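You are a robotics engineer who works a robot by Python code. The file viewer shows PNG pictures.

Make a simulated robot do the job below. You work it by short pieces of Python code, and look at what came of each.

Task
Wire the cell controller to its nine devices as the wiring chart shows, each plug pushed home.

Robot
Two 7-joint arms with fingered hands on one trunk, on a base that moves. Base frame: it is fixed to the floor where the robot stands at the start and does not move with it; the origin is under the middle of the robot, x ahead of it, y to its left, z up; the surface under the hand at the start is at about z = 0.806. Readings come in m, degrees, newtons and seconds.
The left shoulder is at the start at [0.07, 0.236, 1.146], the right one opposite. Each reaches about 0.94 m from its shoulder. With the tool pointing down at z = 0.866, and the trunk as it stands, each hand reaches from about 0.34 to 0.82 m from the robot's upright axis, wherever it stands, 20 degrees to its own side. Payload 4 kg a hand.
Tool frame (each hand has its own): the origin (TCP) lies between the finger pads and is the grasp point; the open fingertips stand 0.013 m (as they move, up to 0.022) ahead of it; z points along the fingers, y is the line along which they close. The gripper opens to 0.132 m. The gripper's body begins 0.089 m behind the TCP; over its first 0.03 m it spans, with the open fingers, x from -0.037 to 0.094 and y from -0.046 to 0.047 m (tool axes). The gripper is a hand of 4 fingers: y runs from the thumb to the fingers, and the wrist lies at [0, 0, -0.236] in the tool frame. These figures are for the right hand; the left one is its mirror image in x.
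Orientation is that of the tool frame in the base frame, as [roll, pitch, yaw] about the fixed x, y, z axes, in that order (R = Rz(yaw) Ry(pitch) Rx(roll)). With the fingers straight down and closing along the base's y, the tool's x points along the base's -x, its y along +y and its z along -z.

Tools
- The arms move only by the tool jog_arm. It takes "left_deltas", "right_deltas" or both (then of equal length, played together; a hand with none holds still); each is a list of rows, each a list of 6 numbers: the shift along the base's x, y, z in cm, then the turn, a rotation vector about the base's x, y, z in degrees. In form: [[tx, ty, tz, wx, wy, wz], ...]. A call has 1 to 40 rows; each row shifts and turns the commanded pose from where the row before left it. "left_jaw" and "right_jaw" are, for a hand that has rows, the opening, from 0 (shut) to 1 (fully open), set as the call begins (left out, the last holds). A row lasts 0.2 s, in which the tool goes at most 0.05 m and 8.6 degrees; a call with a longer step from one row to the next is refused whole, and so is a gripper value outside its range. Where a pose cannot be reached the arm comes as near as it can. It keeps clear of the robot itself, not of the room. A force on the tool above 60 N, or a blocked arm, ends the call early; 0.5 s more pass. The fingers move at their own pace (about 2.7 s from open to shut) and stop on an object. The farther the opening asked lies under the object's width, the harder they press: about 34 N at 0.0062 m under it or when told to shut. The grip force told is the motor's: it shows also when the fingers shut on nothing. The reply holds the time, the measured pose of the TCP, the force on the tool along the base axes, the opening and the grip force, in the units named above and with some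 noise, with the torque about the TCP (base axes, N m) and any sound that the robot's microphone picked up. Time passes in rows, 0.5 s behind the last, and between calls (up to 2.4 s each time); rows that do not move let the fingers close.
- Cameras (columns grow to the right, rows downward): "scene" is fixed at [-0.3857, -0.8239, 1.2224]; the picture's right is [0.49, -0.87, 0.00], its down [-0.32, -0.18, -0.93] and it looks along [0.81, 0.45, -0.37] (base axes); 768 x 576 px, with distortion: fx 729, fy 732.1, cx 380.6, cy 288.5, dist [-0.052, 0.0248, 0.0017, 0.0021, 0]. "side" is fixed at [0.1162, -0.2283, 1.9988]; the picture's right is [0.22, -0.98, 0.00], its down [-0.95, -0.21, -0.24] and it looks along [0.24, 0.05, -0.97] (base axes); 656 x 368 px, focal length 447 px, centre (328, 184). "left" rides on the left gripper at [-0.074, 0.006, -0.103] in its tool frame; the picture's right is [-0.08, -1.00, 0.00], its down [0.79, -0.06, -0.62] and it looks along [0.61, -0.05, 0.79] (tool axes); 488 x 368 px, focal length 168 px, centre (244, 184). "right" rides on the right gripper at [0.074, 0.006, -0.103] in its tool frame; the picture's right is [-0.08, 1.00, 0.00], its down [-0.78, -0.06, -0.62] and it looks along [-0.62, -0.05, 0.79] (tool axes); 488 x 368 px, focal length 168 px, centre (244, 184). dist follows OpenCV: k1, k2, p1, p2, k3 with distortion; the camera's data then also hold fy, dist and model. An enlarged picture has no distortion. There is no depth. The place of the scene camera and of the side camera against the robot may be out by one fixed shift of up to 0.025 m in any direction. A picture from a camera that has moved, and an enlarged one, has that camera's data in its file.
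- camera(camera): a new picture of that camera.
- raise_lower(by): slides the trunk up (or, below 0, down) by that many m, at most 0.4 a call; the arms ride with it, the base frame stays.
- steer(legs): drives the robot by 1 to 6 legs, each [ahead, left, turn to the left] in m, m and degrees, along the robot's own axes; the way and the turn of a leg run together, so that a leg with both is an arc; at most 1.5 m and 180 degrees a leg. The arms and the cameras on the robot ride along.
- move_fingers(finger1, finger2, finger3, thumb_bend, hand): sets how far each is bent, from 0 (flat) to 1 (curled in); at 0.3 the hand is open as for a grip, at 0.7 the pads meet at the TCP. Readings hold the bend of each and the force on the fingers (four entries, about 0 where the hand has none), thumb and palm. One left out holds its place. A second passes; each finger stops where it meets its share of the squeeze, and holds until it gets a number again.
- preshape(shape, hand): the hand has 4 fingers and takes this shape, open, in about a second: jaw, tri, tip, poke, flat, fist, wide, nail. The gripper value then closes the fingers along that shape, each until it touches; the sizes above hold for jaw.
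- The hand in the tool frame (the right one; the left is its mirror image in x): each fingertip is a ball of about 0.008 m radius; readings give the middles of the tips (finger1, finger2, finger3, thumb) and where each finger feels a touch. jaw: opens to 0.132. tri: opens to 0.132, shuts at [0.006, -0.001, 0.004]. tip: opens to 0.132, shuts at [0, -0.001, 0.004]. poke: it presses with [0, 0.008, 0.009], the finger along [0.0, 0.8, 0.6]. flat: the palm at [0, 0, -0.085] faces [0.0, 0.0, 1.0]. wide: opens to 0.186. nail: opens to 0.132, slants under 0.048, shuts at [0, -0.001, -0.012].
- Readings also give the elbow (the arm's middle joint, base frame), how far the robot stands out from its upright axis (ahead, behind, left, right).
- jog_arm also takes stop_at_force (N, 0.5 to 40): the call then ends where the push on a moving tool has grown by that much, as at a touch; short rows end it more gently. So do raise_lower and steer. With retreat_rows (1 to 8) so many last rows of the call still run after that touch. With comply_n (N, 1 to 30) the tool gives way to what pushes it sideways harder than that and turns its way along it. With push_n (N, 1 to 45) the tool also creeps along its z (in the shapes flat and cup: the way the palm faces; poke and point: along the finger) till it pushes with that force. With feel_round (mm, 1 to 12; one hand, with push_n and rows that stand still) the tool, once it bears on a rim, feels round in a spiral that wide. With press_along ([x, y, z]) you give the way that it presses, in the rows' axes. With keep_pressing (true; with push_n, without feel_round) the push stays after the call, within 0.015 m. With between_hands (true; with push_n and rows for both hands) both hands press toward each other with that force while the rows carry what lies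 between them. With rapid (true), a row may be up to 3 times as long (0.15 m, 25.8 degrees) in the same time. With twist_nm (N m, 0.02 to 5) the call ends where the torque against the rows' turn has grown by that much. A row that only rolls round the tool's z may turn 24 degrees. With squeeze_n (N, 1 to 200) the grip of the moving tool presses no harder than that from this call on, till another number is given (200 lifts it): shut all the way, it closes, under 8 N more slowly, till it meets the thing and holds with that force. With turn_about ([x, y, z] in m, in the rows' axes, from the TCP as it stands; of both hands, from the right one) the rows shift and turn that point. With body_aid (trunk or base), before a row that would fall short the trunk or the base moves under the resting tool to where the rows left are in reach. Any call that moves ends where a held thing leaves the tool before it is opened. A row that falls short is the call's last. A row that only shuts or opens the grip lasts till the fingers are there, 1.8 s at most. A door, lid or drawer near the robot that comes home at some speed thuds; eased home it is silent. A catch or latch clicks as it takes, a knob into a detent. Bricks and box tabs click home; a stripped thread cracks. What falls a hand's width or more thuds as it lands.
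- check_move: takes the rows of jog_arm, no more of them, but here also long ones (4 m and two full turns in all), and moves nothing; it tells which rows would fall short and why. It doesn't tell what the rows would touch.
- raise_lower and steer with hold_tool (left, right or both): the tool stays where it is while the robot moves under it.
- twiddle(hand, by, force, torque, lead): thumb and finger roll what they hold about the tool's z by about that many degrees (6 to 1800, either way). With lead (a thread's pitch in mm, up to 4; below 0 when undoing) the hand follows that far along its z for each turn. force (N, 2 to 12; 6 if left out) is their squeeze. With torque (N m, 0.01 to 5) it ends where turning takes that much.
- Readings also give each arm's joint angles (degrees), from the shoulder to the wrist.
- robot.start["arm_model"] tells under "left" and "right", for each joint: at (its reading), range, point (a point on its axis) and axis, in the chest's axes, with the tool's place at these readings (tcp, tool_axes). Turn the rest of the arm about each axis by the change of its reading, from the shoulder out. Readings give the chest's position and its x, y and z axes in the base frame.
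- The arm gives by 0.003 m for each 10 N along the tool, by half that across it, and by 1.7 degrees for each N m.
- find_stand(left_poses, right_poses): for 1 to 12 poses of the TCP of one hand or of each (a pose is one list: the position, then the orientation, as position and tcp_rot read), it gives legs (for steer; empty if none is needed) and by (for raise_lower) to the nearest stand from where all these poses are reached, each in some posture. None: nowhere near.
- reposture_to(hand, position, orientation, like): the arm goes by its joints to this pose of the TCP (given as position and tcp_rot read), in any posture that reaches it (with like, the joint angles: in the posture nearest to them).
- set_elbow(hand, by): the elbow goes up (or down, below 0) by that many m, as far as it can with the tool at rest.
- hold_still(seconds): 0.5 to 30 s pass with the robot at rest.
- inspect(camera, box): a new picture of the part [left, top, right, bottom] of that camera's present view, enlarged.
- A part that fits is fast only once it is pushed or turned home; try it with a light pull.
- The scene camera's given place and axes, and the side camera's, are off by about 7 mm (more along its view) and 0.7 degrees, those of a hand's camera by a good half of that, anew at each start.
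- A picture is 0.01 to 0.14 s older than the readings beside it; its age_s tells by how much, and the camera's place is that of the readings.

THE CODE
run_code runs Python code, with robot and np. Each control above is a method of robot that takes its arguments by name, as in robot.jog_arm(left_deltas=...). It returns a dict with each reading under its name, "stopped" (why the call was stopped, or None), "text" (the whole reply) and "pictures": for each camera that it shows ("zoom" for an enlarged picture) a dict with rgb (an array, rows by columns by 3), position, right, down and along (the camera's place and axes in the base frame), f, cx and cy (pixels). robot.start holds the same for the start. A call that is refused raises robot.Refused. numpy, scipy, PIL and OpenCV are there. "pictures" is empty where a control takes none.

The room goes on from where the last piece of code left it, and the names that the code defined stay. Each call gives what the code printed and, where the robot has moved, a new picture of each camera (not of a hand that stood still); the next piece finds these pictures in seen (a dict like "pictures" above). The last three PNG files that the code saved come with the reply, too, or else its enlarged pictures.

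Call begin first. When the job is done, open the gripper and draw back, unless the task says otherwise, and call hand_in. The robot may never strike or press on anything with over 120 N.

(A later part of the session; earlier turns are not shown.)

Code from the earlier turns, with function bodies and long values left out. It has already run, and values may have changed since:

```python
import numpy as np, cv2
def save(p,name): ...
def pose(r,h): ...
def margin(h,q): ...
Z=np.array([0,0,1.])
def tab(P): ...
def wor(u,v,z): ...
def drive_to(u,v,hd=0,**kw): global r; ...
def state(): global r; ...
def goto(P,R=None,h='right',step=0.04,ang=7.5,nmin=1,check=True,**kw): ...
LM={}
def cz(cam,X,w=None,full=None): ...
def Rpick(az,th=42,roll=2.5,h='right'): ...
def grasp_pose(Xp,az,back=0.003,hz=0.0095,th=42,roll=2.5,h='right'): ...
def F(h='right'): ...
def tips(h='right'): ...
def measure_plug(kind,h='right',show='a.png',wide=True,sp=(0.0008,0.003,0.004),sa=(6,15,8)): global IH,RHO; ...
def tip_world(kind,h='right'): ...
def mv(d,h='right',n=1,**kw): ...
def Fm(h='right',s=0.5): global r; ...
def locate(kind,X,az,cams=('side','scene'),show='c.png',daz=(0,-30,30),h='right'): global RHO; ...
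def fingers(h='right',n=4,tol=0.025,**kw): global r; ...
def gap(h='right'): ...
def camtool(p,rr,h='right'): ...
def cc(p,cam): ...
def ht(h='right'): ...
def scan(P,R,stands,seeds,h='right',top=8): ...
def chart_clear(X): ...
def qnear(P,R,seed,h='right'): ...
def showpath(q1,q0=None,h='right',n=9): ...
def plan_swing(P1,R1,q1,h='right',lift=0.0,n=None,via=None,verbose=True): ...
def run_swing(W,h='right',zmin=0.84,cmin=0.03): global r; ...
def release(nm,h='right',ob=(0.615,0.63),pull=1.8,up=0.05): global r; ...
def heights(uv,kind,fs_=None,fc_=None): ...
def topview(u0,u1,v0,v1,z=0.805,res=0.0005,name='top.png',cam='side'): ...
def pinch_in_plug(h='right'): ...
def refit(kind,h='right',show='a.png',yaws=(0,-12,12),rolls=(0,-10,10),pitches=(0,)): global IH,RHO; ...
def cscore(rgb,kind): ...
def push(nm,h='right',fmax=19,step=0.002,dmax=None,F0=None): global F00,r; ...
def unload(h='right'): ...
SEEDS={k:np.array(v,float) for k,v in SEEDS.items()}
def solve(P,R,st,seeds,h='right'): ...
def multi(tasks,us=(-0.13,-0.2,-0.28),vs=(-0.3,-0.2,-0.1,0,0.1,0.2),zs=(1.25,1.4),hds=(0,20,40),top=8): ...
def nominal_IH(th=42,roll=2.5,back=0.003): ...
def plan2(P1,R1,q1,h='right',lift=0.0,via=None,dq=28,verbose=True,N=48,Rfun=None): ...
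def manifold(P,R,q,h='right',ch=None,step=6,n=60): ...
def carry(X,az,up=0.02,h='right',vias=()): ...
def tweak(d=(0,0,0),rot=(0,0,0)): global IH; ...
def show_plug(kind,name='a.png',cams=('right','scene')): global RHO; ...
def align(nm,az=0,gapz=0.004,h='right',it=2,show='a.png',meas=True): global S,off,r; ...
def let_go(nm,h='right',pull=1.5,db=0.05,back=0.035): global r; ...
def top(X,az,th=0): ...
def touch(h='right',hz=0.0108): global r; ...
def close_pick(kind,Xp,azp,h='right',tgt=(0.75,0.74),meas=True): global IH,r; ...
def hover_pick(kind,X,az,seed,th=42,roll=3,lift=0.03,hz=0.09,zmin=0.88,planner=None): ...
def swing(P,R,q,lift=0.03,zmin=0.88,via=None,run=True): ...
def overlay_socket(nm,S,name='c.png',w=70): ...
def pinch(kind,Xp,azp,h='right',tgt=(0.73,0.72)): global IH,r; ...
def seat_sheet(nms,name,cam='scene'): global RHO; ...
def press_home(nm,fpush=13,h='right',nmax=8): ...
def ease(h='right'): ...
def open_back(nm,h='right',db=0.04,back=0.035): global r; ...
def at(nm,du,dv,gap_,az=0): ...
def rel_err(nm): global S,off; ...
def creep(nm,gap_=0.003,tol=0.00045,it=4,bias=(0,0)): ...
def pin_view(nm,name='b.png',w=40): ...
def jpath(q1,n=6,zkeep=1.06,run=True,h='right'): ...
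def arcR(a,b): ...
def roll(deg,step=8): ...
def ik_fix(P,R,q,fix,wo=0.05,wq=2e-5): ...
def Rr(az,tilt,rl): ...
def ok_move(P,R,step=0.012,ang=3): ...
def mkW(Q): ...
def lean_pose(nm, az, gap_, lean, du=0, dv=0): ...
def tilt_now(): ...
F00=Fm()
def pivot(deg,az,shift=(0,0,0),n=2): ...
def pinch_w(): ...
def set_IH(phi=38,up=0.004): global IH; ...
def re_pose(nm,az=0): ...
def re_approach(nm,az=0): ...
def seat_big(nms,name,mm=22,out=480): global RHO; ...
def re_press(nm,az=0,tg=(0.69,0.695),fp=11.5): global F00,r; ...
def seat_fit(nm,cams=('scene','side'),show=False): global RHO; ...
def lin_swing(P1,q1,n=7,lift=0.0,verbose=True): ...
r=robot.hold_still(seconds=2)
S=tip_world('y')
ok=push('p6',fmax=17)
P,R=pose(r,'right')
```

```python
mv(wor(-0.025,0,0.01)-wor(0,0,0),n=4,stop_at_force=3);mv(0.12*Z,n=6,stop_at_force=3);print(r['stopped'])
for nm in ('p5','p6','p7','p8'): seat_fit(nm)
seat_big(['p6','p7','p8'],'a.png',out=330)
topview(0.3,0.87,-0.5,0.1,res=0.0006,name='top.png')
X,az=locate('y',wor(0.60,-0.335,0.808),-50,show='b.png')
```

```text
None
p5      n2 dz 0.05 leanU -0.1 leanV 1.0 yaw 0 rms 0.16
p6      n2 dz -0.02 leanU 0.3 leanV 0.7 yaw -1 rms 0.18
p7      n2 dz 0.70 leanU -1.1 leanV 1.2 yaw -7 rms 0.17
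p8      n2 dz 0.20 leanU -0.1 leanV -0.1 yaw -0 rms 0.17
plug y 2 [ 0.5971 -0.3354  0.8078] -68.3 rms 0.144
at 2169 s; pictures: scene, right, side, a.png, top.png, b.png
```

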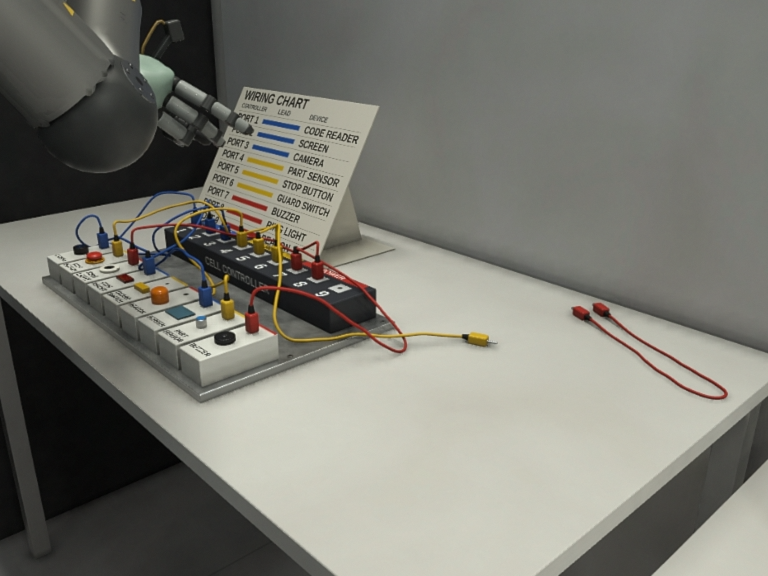

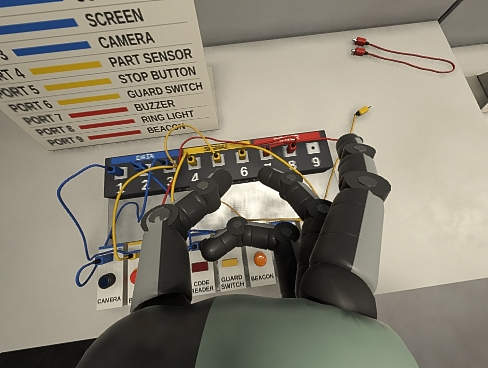

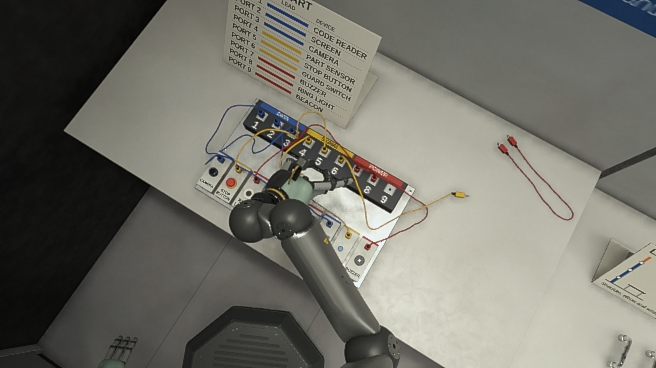

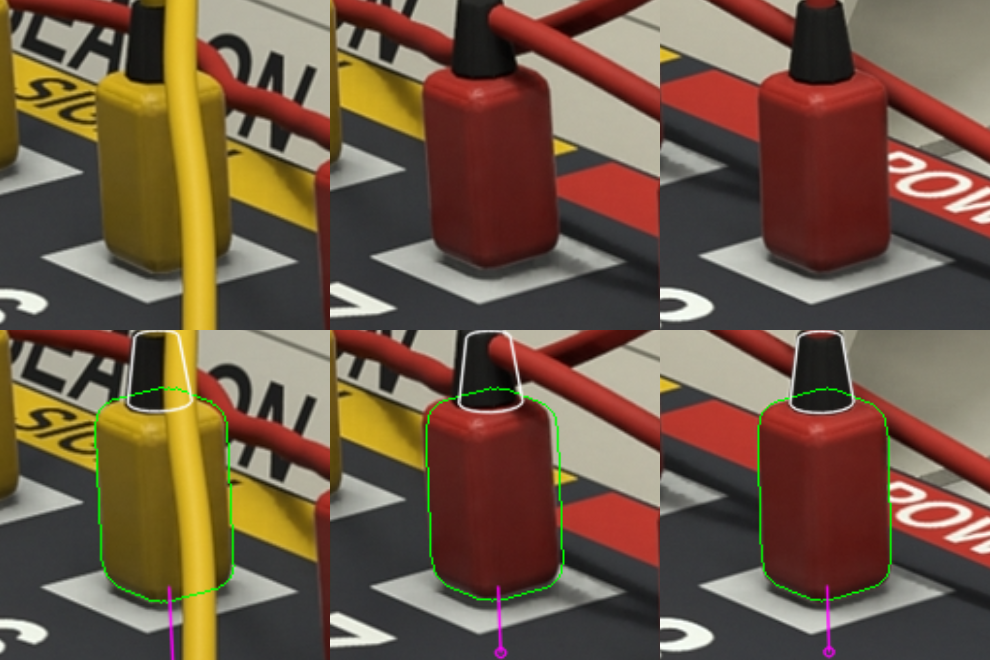

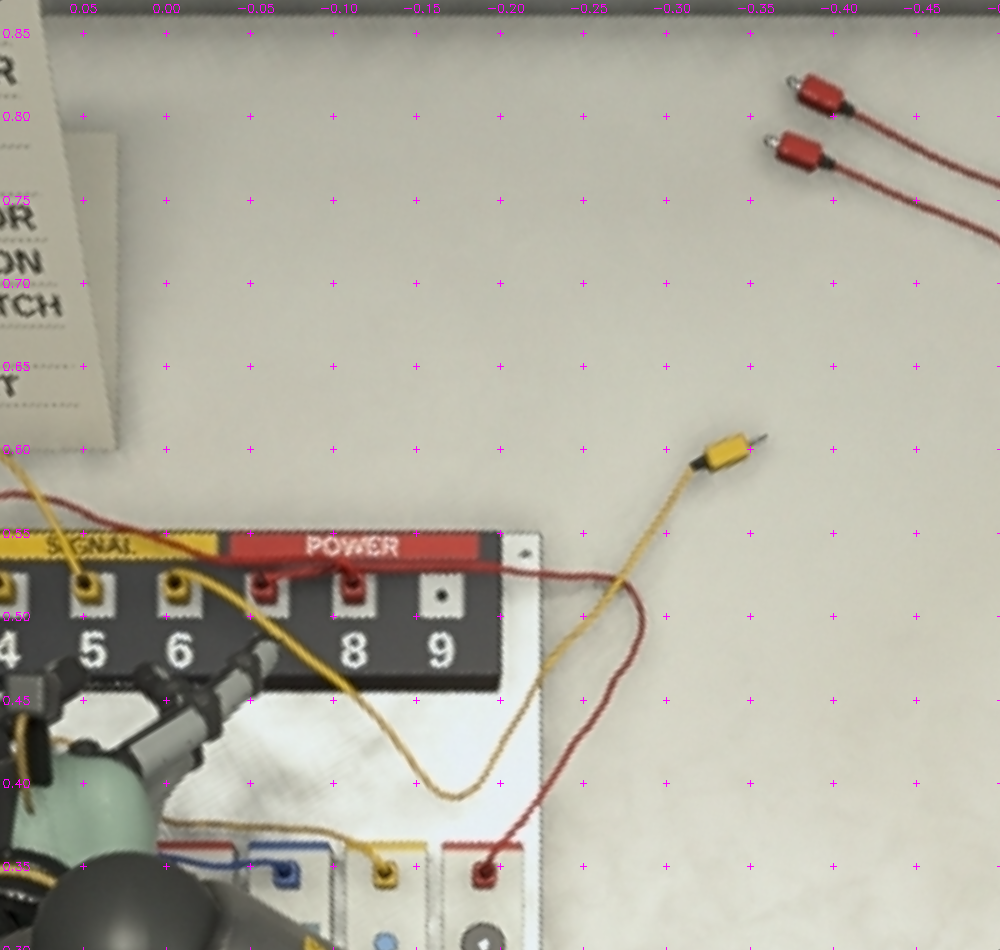

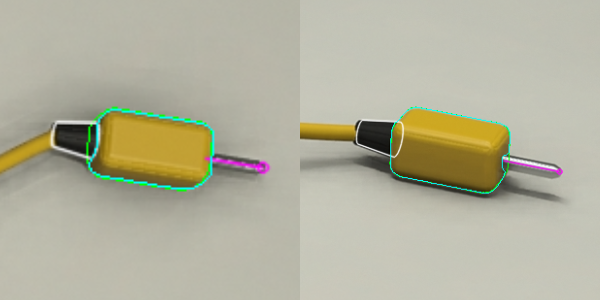

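```python
azg=-79
Pg,Rg=grasp_pose(X,azg,0.005,0.0105,42,3)
print('camera',tab(Pg+Rg@np.array([0.08,0.006,-0.11])),'wrist',tab(Pg-0.236*Rg[:,2]))
sds=[SEEDS['p-50'],np.array([20,39,-25,55,-10,-70,40.]),np.array([60,40,-90,60,20,-70,80.])]
o=multi([(Pg,Rg,sds),(Pg+0.09*Z,Rg,sds)],us=(-0.15,),vs=(-0.08,0.0,0.08),zs=(1.3,1.42),hds=(10,25,40),top=8)
```

```text
camera [ 0.5755 -0.1963  0.8428] wrist [ 0.5573 -0.1745  0.9895]
37 (-0.15, 0.08, 1.42, 40) [8, 47, -7, 44, -19, -65, 41] [0, 53, 7, 61, -47, -75, 59]
28 (-0.15, 0.0, 1.42, 25) [37, 29, -36, 30, -8, -69, 33] [33, 38, -27, 52, -41, -84, 57]
28 (-0.15, 0.0, 1.42, 40) [14, 45, -16, 47, -29, -71, 54] [5, 45, 7, 66, -41, -87, 54]
25 (-0.15, 0.08, 1.3, 10) [47, 28, -39, 42, -18, -79, 29] [50, 31, -30, 52, -47, -90, 47]
25 (-0.15, 0.08, 1.42, 25) [35, 33, -32, 27, -8, -62, 28] [32, 45, -28, 50, -43, -75, 57]
22 (-0.15, -0.08, 1.42, 25) [42, 21, -39, 24, -4, -72, 33] [37, 31, -29, 51, -37, -90, 56]
21 (-0.15, -0.08, 1.42, 40) [22, 40, -21, 46, -31, -77, 59] [11, 40, 0, 68, -33, -94, 50]
18 (-0.15, 0.0, 1.3, 10) [53, 21, -46, 36, -35, -80, 50] [49, 24, -30, 54, -40, -97, 45]
at 2169 s; pictures: none, as the robot has not moved
```

```python
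mv(0.05*Z,n=2)
drive_to(-0.155,0.06,38);print(tab(r['right_position']),r['right_joint angles'])
fingers(finger1=0,finger3=1.0,finger2=0.61,thumb_bend=0.62)
P1=Pg+0.17*Z;q1=qnear(P1,Rg,[5,55,0,70,-45,-80,55]);print(q1.round(),margin('right',q1))
W=lin_swing(P1,q1,n=9,lift=0.05)
```

```text
base [-0.1513  0.0597  0.    ] 37.099999999999994 None
[0.458  0.2667 1.1054] [26.1, 14.8, -24.7, 109.9, -65.3, -108.5, -158.7]
[  1.  44.  22.  77. -39. -94.  37.] 20.92248428795594
[  19   21  -18  118  -63 -107 -137] [0.471 0.2   1.111] z [ 0.78  0.02 -0.62] x [ 0.59 -0.34  0.73] zmin 1.039 chart 0.229 dev 0.002
[  13   26  -12  123  -60 -107 -115] [0.487 0.134 1.112] z [ 0.79 -0.06 -0.61] x [ 0.38 -0.72  0.58] zmin 1.038 chart 0.205 dev 0.001
[   8   29   -6  125  -57 -107  -93] [0.503 0.068 1.11 ] z [ 0.78 -0.17 -0.6 ] x [ 0.05 -0.94  0.34] zmin 1.025 chart 0.189 dev 0.001
[   3   32    1  124  -54 -107  -72] [0.518 0.002 1.102] z [ 0.75 -0.29 -0.6 ] x [-0.32 -0.95  0.07] zmin 1.016 chart 0.181 dev 0.001
[  -1   35    7  120  -51 -107  -50] [ 0.534 -0.064  1.088] z [ 0.68 -0.42 -0.61] x [-0.64 -0.74 -0.2 ] zmin 1.002 chart 0.183 dev 0.001
[  -3   37   12  113  -48 -107  -28] [ 0.55  -0.13   1.069] z [ 0.57 -0.54 -0.62] x [-0.82 -0.37 -0.43] zmin 0.990 chart 0.144 dev 0.001
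[  -2   39   15  102  -45 -107   -6] [ 0.565 -0.196  1.044] z [ 0.41 -0.65 -0.64] x [-0.8   0.07 -0.59] zmin 0.979 chart 0.137 dev 0.002
[   2   40   17   88  -42 -105   16] [ 0.581 -0.262  1.015] z [ 0.23 -0.7  -0.67] x [-0.55  0.48 -0.69] zmin 0.973 chart 0.155 dev 0.002
[  1  44  22  77 -39 -94  37] [ 0.596 -0.328  0.984] z [ 0.17 -0.65 -0.74] x [-0.11  0.74 -0.67] zmin 0.972 chart 0.164 dev 0.001
at 2174 s; pictures: scene, right, left, side
```

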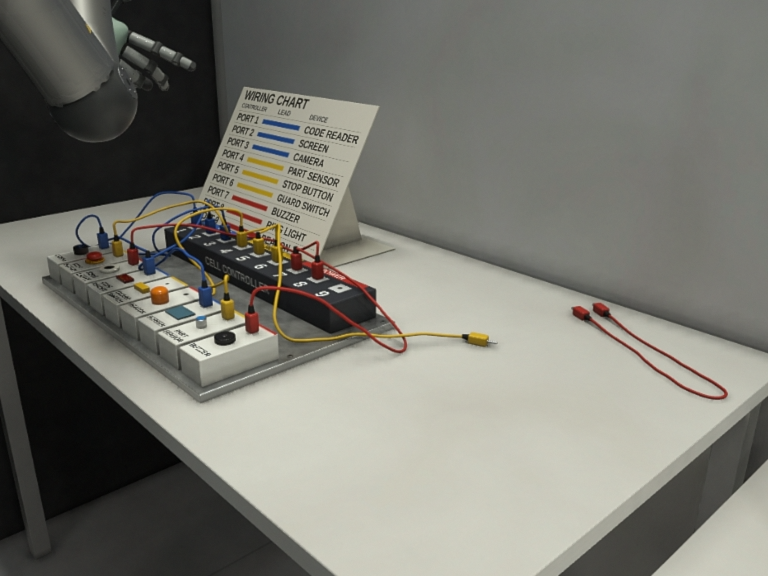

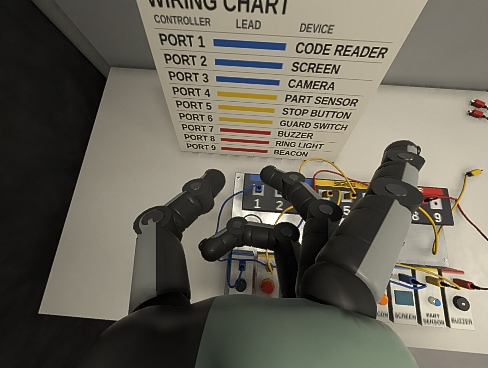

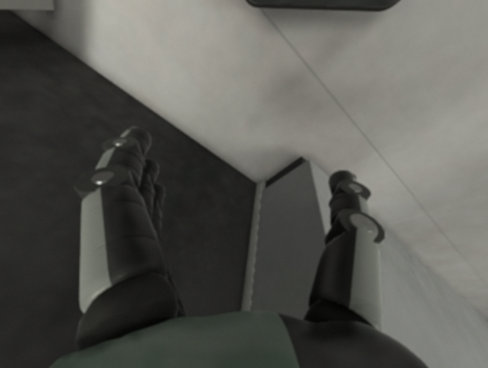

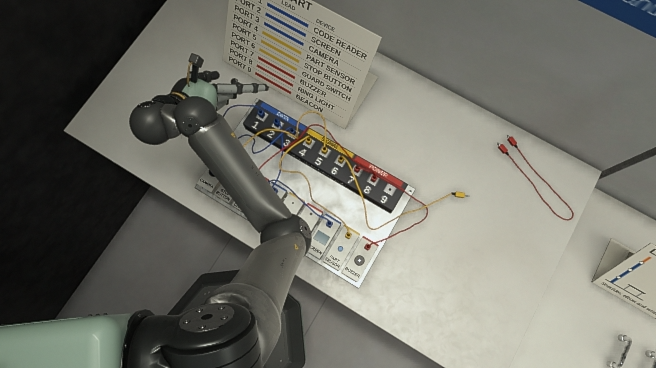

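```python
run_swing(W,zmin=0.96)
goto(Pg+0.08*Z,Rg,step=0.02);state();print(r['right_joint angles'])
X,az=locate('y',X,az,cams=('right','scene'),daz=(0,),show='a.png')
Pg,Rg=grasp_pose(X,azg,0.005,0.0105,42,3)
goto(Pg+0.03*Z,Rg,step=0.008,stop_at_force=3);print(r['stopped'])
save(cz('scene',wor(0.57,-0.25,0.84),256),'b.png')
```

```text
swung [0.1, 43.4, 22.8, 78.3, -36.1, -94.7, 35.2] [0.0, 0.1, 0.1, 0.0, 0.0, 0.1]
[2.5, 46.2, 6.1, 65.1, -27.1, -81.7, 39.3]
plug y 2 [ 0.5969 -0.3357  0.808 ] -68.7 rms 0.145
None
at 2190 s; pictures: scene, right, side, a.png, b.png
```

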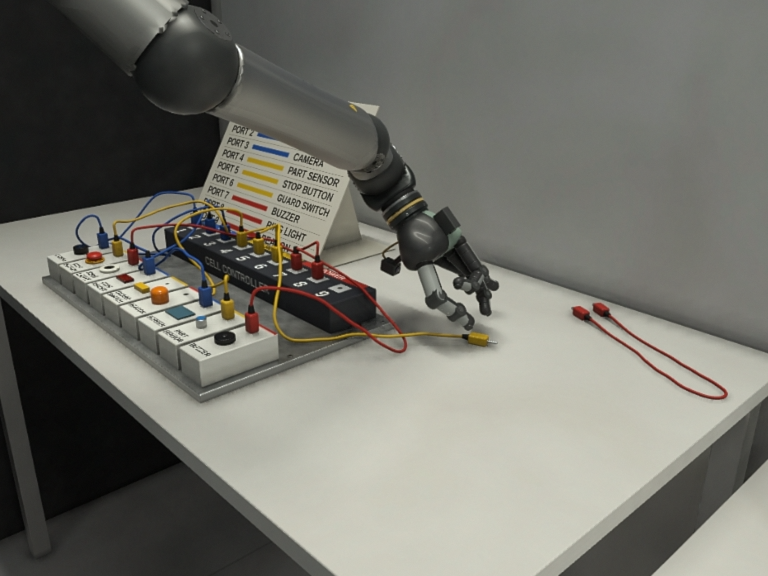

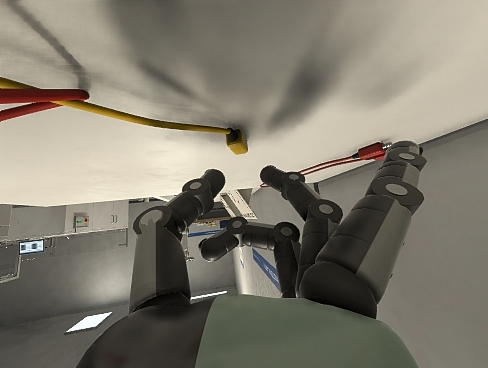

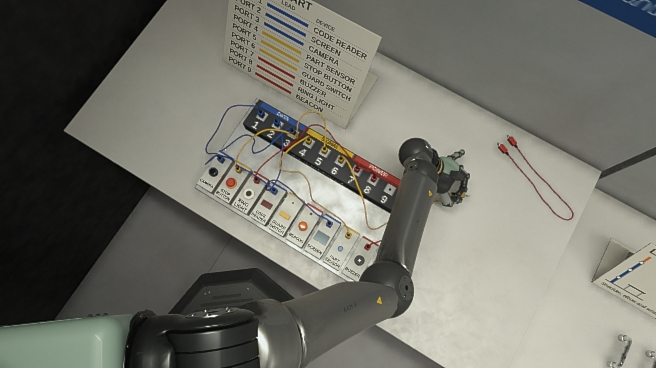

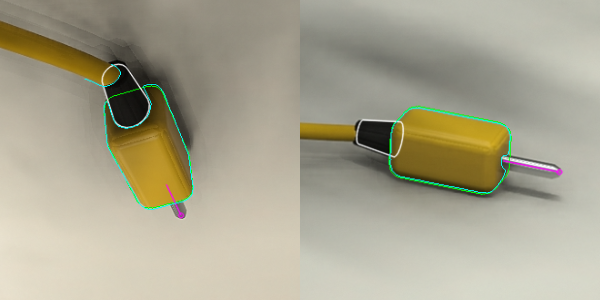

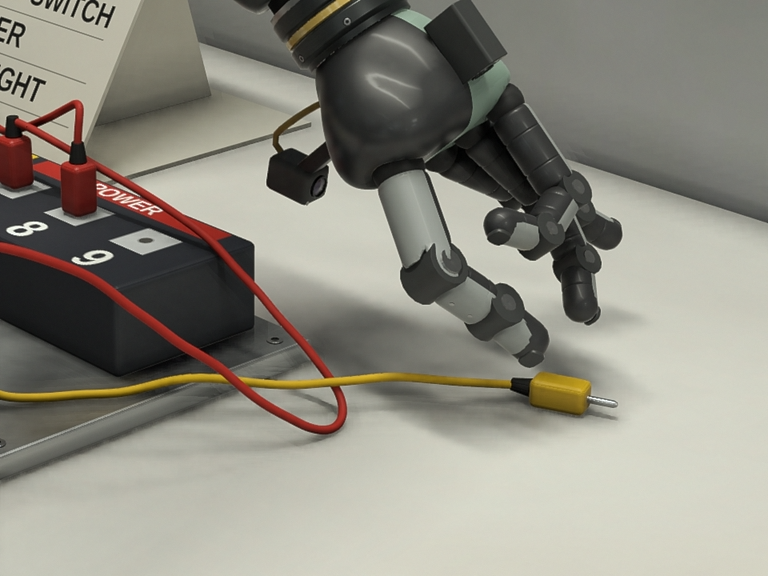

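```python
goto(Pg+0.015*Z,Rg,step=0.006,check=False,stop_at_force=3)
goto(Pg+0.005*Z,Rg,step=0.005,check=False,stop_at_force=3);print(r['stopped'],F(),r['right_finger forces'])
close_pick('y',X,azg+3);show_plug('y','b.png')
```

```text
None [-0.1  0.3  1.3] [0.0, 0.1, 0.0, 0.0, 0.0, 0.0]
touch [-0.2  0.5  2.8] [0.0, 0.0, 0.0, 0.0, 3.7, 0.0] [0.0133 0.0108 0.0612 0.0105]
closed [0.0, 0.66, 1.0, 0.69] [0.0, 13.4, 0.0, 0.0, 16.9, 0.0] gap 8.7
[0.0, 13.4, 0.1, 0.0, 13.3, 0.0]
fit 1 d [-0.7 -0.1  0.3] rot [ 0.8  0.8 -2.4] off [] rms 0.18
in hand [ 0.7  2.5 10.1] phi 47.3 axis [ 0.194 -0.981 -0.01 ]
pinch [-3.3 -0.9  4.9]
at 2197 s; pictures: scene, right, side, a.png, b.png
```

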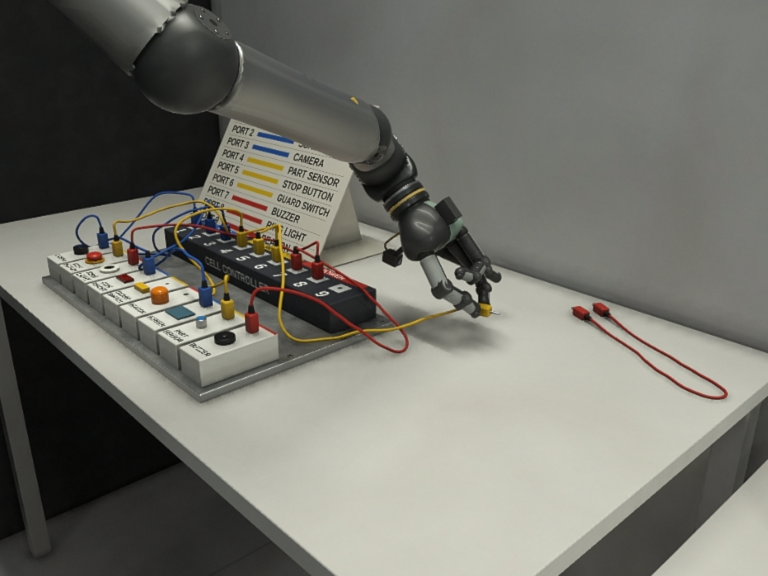

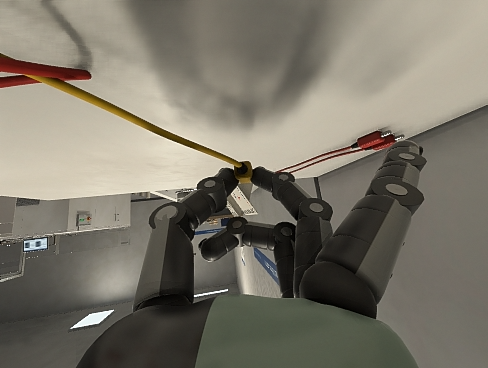

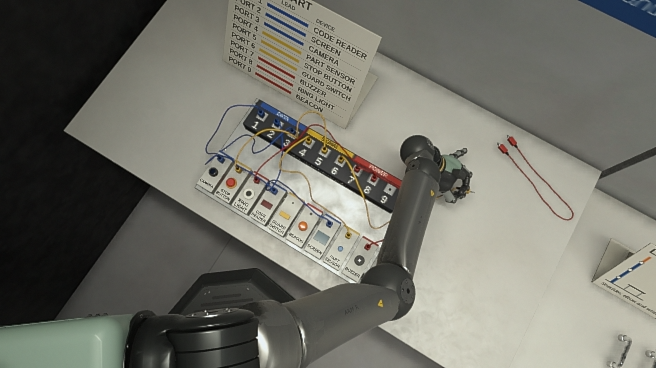

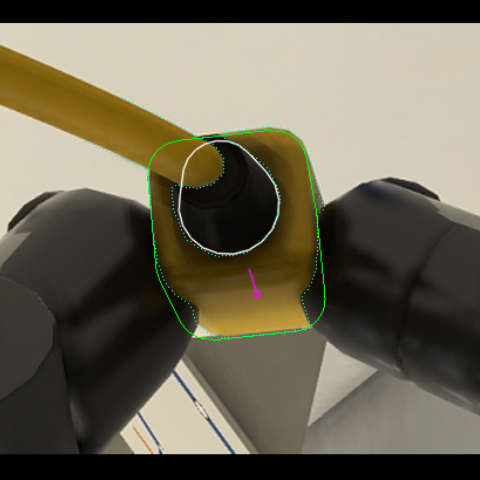

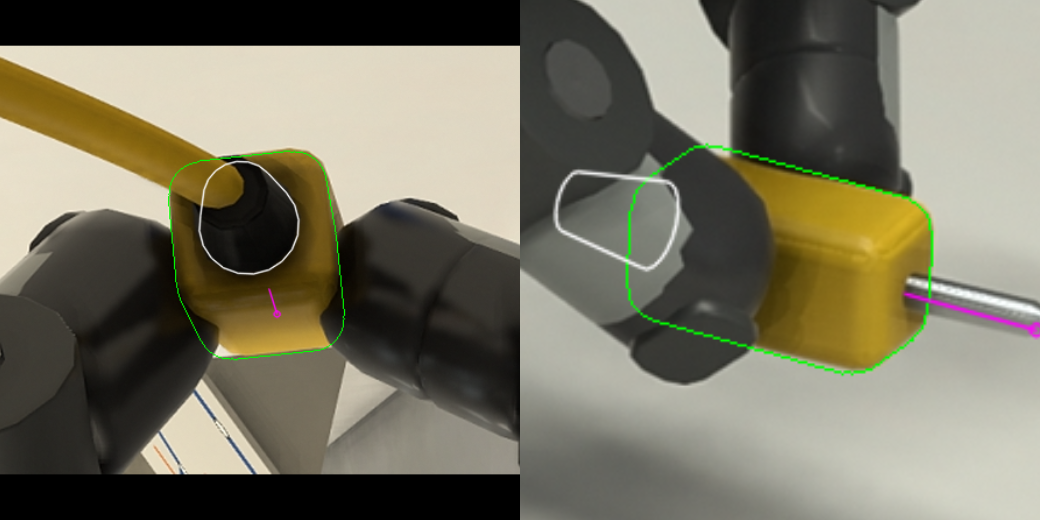

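```python
P,R=pose(r,'right')
goto(wor(0.58,-0.32,0.95),R,step=0.012);fingers(finger1=0.45)
goto(wor(0.56,-0.27,1.06),Rpick(-55,48,0,'right'),step=0.012,ang=3);print(r['right_joint angles'],r['right_finger forces'])
P1=wor(0.52,-0.12,1.16);Rt=Rr(20,62,-20)
q1=qnear(P1,Rt,[-15,20,30,125,-30,-50,110]);print(q1.round())
W=lin_swing(P1,q1,n=6)
```

```text
[-10.9, 36.7, 31.7, 107.7, -46.7, -99.5, 22.9] [0.0, 12.9, 0.0, 0.0, 13.0, 0.0]
[-26.  22.  59. 133. -60. -36. 136.]
[-15  33  37 116 -49 -92  42] [ 0.551 -0.244  1.078] z [ 0.57 -0.48 -0.67] x [-0.13  0.75 -0.65] zmin 1.041 chart 0.216 dev 0.001
[-19  30  42 123 -52 -82  61] [ 0.545 -0.219  1.095] z [ 0.68 -0.34 -0.65] x [ 0.05  0.91 -0.41] zmin 1.034 chart 0.226 dev 0.001
[-23  28  47 128 -55 -70  79] [ 0.539 -0.194  1.111] z [ 0.76 -0.17 -0.62] x [ 0.16  0.98 -0.08] zmin 1.033 chart 0.241 dev 0.001
[-25  25  52 131 -57 -58  98] [ 0.533 -0.17   1.127] z [ 0.81 -0.01 -0.58] x [0.21 0.93 0.28] zmin 1.039 chart 0.262 dev 0.001
[-26  24  56 133 -59 -47 117] [ 0.526 -0.145  1.144] z [ 0.83  0.15 -0.53] x [0.25 0.76 0.61] zmin 1.052 chart 0.252 dev 0.001
[-26  22  59 133 -60 -36 136] [ 0.52 -0.12  1.16] z [ 0.83  0.3  -0.47] x [0.3  0.47 0.83] zmin 1.050 chart 0.245 dev 0.001
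at 2204 s; pictures: scene, right, side
```

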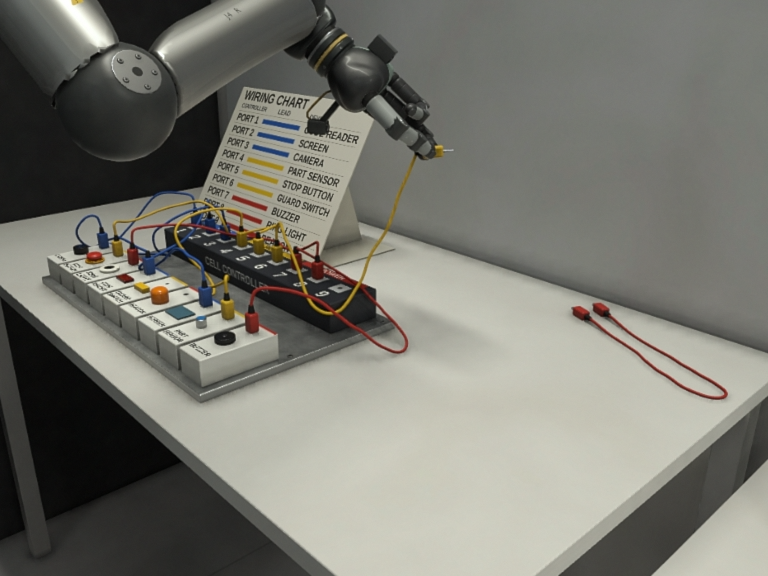

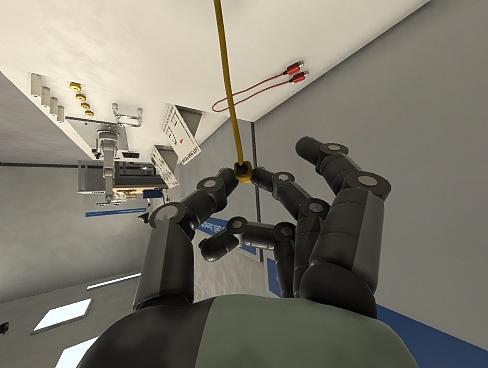

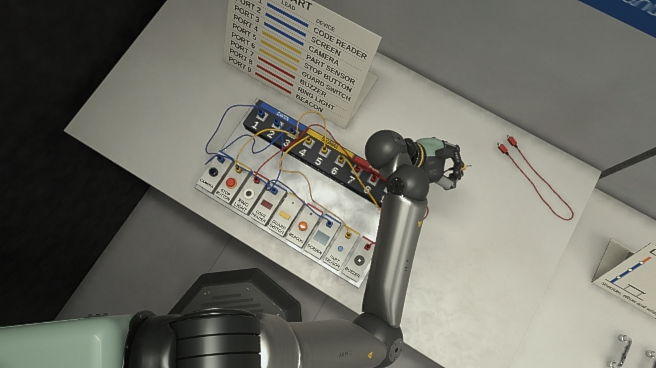

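```python
drive_to(-0.24,0.07,37,stop_at_force=8);print(tab(r['right_position']))
P1=wor(0.45,-0.11,1.17);Rt=Rr(20,62,-20)
q1=qnear(P1,Rt,[-15,20,30,125,-30,-50,110]);print(q1.round())
W=lin_swing(P1,q1,n=6,verbose=False);run_swing(W,zmin=1.0)
drive_to(-0.32,0.16,15,hold_tool='right');print(tab(r['right_position']),r['right_joint angles'],r['right_finger forces'])
refit('y');show_plug('y','b.png')
```

```text
base [-0.238   0.0679  0.    ] 37.0 None
[ 0.4714 -0.2585  1.0615]
[-24.  26.  57. 131. -61. -36. 138.]
swung [-38.4, 34.3, 55.0, 132.1, -46.4, -33.1, 142.7] [0.0, 12.8, 0.0, 0.0, 12.8, 0.0]
base [-0.3245  0.1617  0.    ] 14.599999999999998 None
[ 0.4482 -0.1167  1.1694] [8.2, 58.5, 2.5, 101.7, -39.0, -23.5, 139.8] [0.1, 12.7, 0.1, 0.1, 12.9, 0.0]
refit [-0.6  0.7 -0.2] [ 0.7 -1.2  2.7] rms 0.156 pinch [-2.7 -1.4  5.2] phi 48.4
at 2223 s; pictures: scene, right, left, side, a.png, b.png
```

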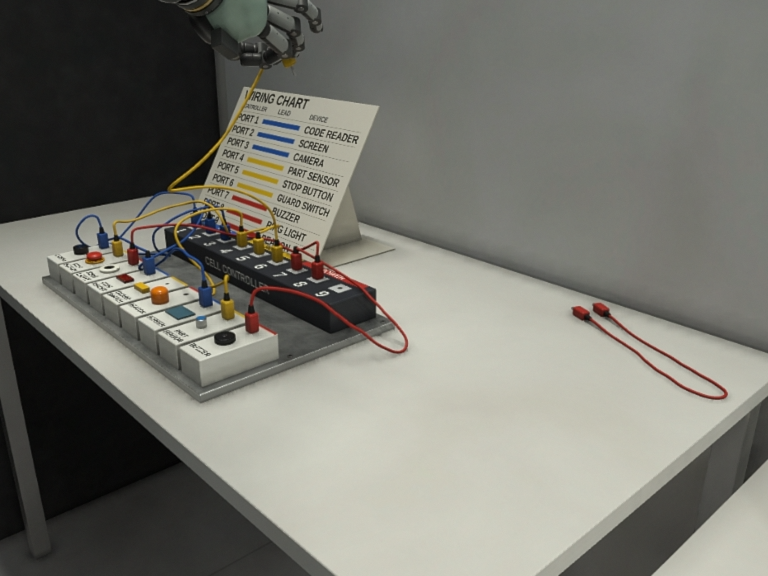

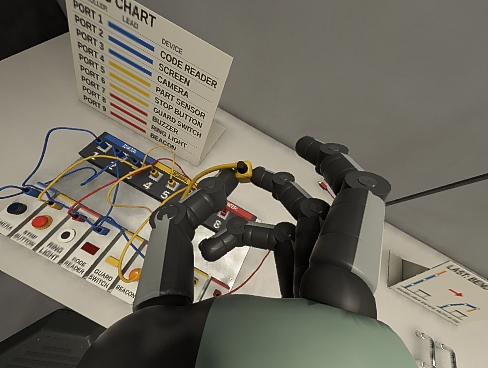

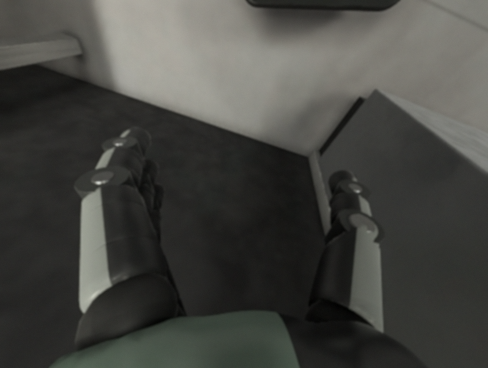

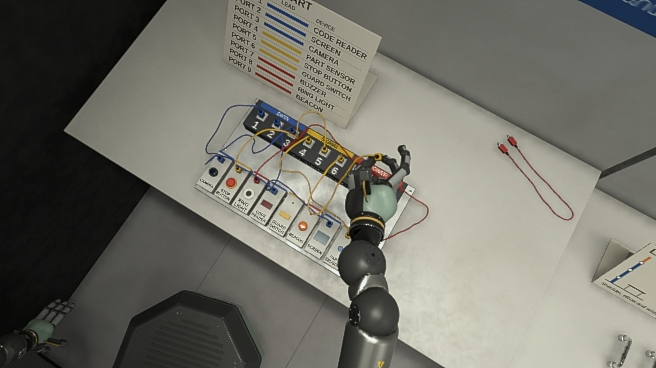

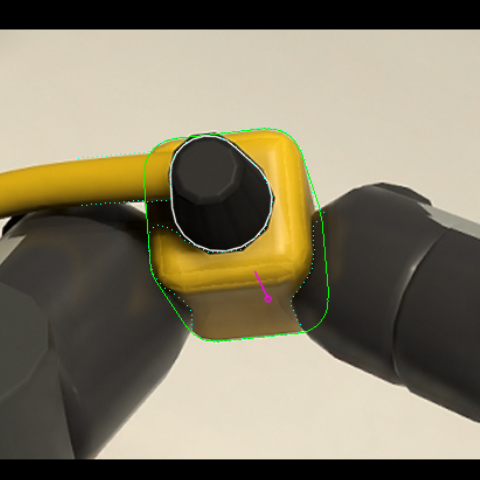

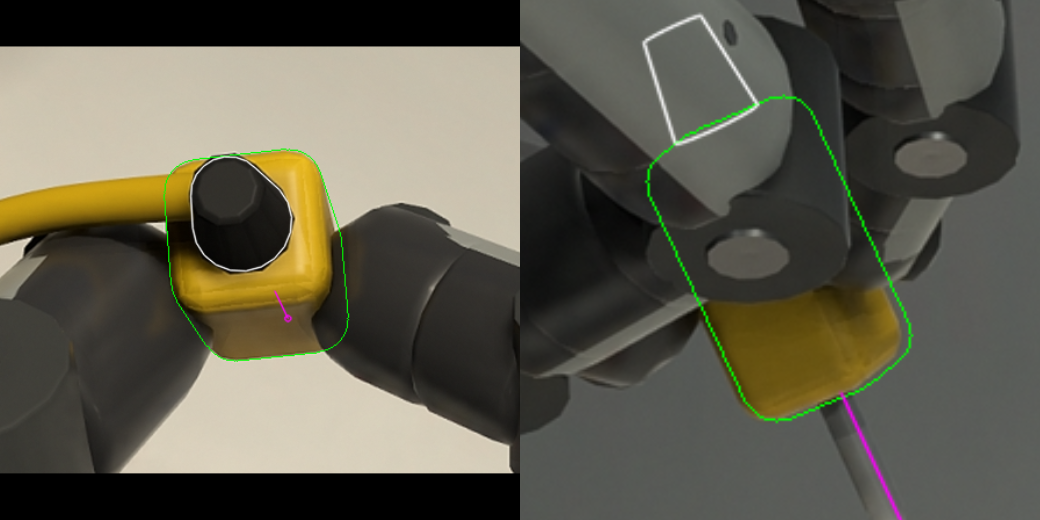

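```python
goto(wor(0.38,0.0,1.13),Rr(5,55,-8),step=0.01,ang=3);print(r['right_joint angles'])
P,R=at('guard',0.0,0.01,0.17,-5);q=qnear(P,R,[-2,11,-13,105,21,-58,100]);print(q.round())
W=swing(P,R,q,lift=0,zmin=0.95)
fingers(finger1=0.45)
r=robot.hold_still(seconds=1)
```

```text
[10.3, 35.5, -3.3, 118.1, -39.4, -65.9, 152.0]
[  9.  21. -29. 114.  53. -73.  91.]
roll 18 rest 0 zmin 1.017 chart 0.322 margin 26
plan2 4 step 28 end 0 zmin 1.017 chart 0.322 True
plan_swing 4 step 28 end 0 zmin 1.017 chart 0.322 True
swung [9.1, 23.5, -30.3, 115.1, 52.1, -73.9, 94.5] [0.1, 12.7, 0.1, 0.0, 12.8, 0.0]
at 2236 s; pictures: scene, right, side
```

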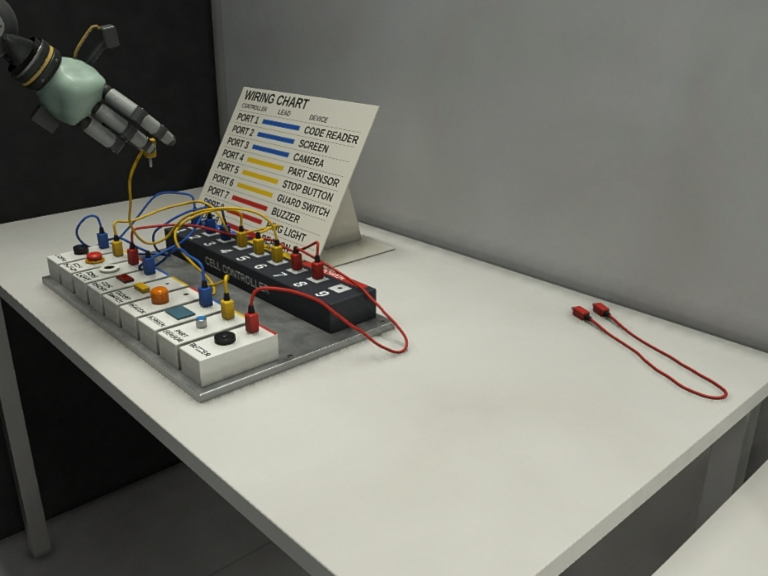

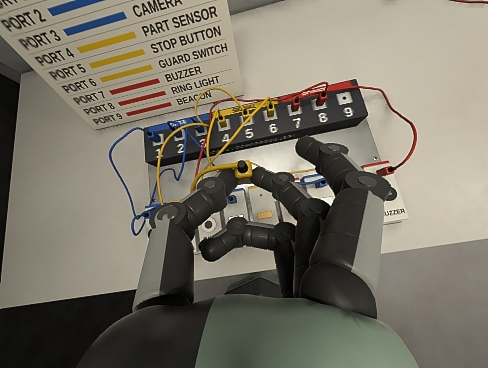

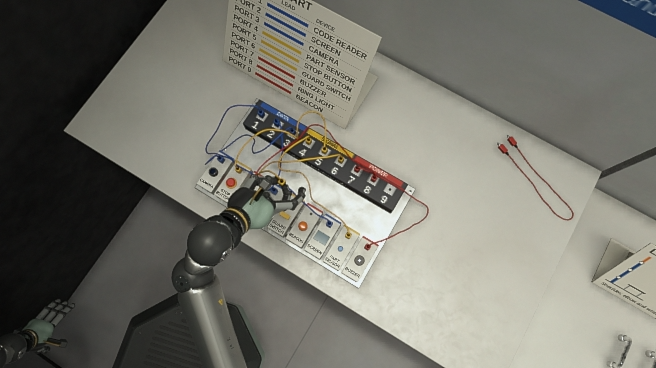

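```python
fingers(finger3=0.0,finger1=0.26,n=6);print(r['right_finger forces'])
goto(*at('guard',-0.003,0.003,0.06,0),step=0.01,ang=3,stop_at_force=3);print(r['stopped'],r['right_joint angles'])
state();refit('y');show_plug('y','b.png')
for az_ in (0,4):
    P,R=at('guard',0,0,-0.0135,az_);print(az_,[(tab(P+R@np.array(t)-LM['guard'])*1000).round() for t in r['right_fingertips']])
save(cz('scene',LM['guard']+0.04*Z,200),'c.png')
```

```text
[0.0, 12.6, 0.0, 0.0, 12.8, 0.0]
None [-4.6, 11.8, -12.5, 105.0, 20.4, -52.7, 104.1]
refit [ 0.2 -0.3 -0. ] [ 0.8 -2.  -3.2] rms 0.153 pinch [-2.6 -1.2  5.3] phi 50.4
0 [array([  8., -75.,  34.]), array([ -5., -11.,  15.]), array([ -34., -100.,   10.]), array([-5., 14., 16.])]
4 [array([ 13., -74.,  34.]), array([ -5., -11.,  15.]), array([ -27., -102.,   10.]), array([-6., 13., 16.])]
at 2251 s; pictures: scene, right, side, a.png, b.png, c.png
```

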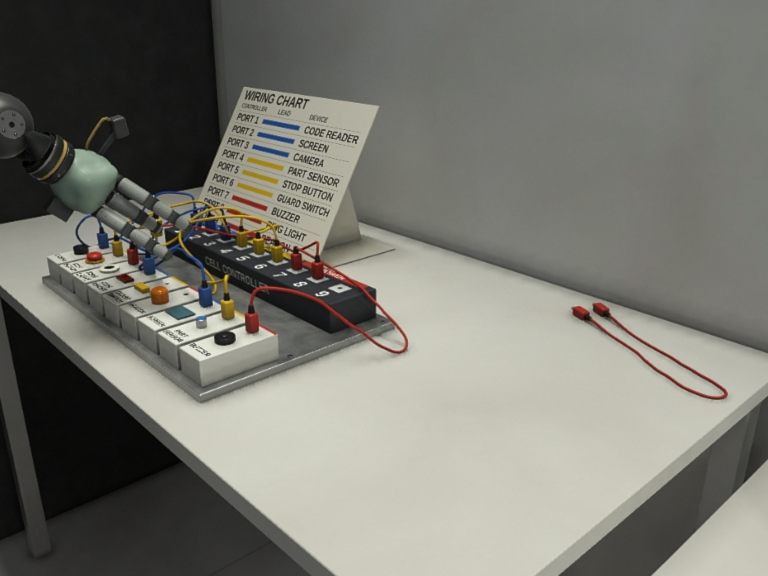

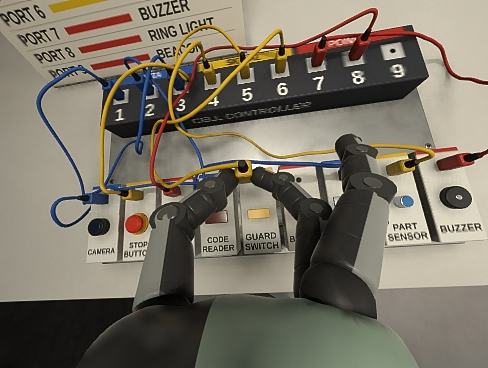

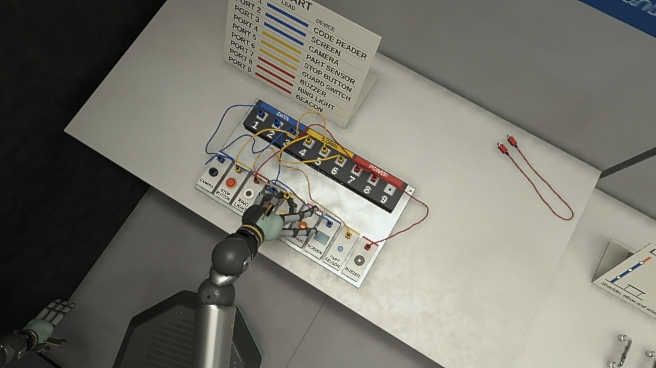

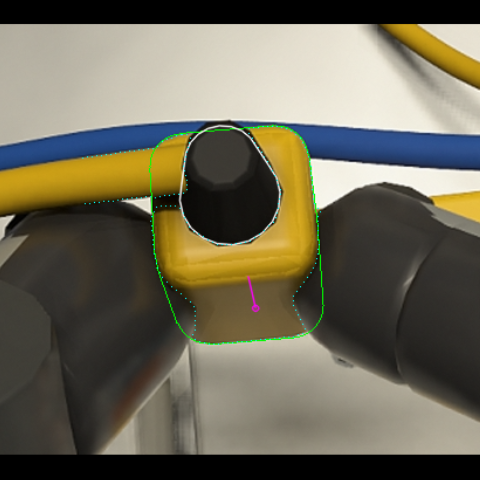

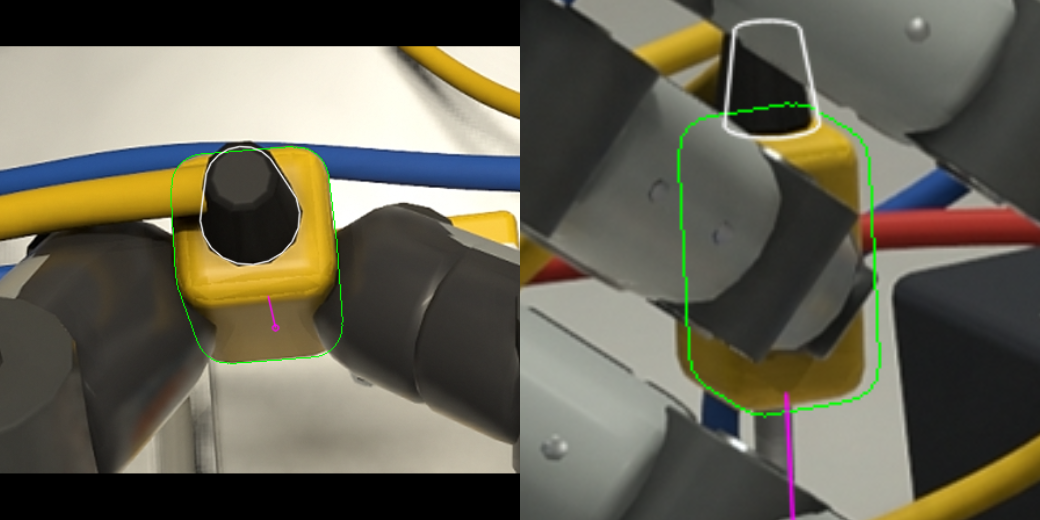

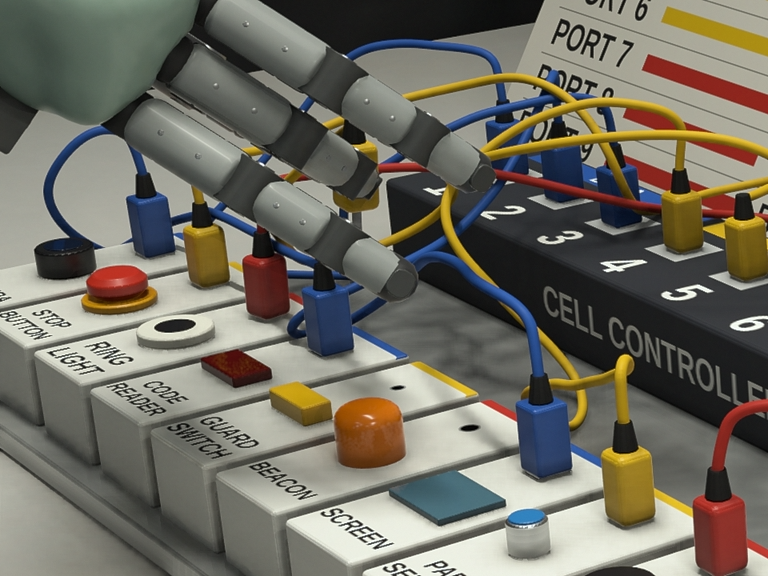

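```python
goto(*at('guard',0,0,0.022,2),step=0.008,ang=3,stop_at_force=3);print(r['stopped'],F(),r['right_finger forces'])
measure_plug('y',wide=False,sp=(0.0003,0.003,0.004),show=None)
e=rel_err('guard');overlay_socket('guard',S,'a.png')
creep('guard',0.004,it=3);state();overlay_socket('guard',S);pin_view('guard',w=60);print(tips('right').round(3))
```

```text
None [-1.8 -0.1 -1.2] [0.0, 12.6, 0.0, 0.1, 12.6, 0.0]
fit 1 d [-0.  0. -0.] rot [-0.2  0.1 -0. ] off [] rms 0.169
in hand [ 1.1  2.9 10.1] phi 50.4 axis [ 0.004 -0.005 -1.   ]
no sockets seen
  err [-0.5 -2.4 23.8]
no sockets seen
  err [-0.5 -2.4 23.7]
offset [ 0.8 -1.   0.4] ['beacon'] rms 0.01
  err [1.4 0.3 2.4]
offset [-0.4 -0.6  0.1] ['beacon'] rms 0.00
  err [0.6 0.6 4.8]
[[ 0.347 -0.04   0.901]
 [ 0.331  0.023  0.881]
 [ 0.306 -0.067  0.877]
 [ 0.33   0.048  0.882]]
at 2258 s; pictures: scene, right, side, a.png, c.png, b.png
```

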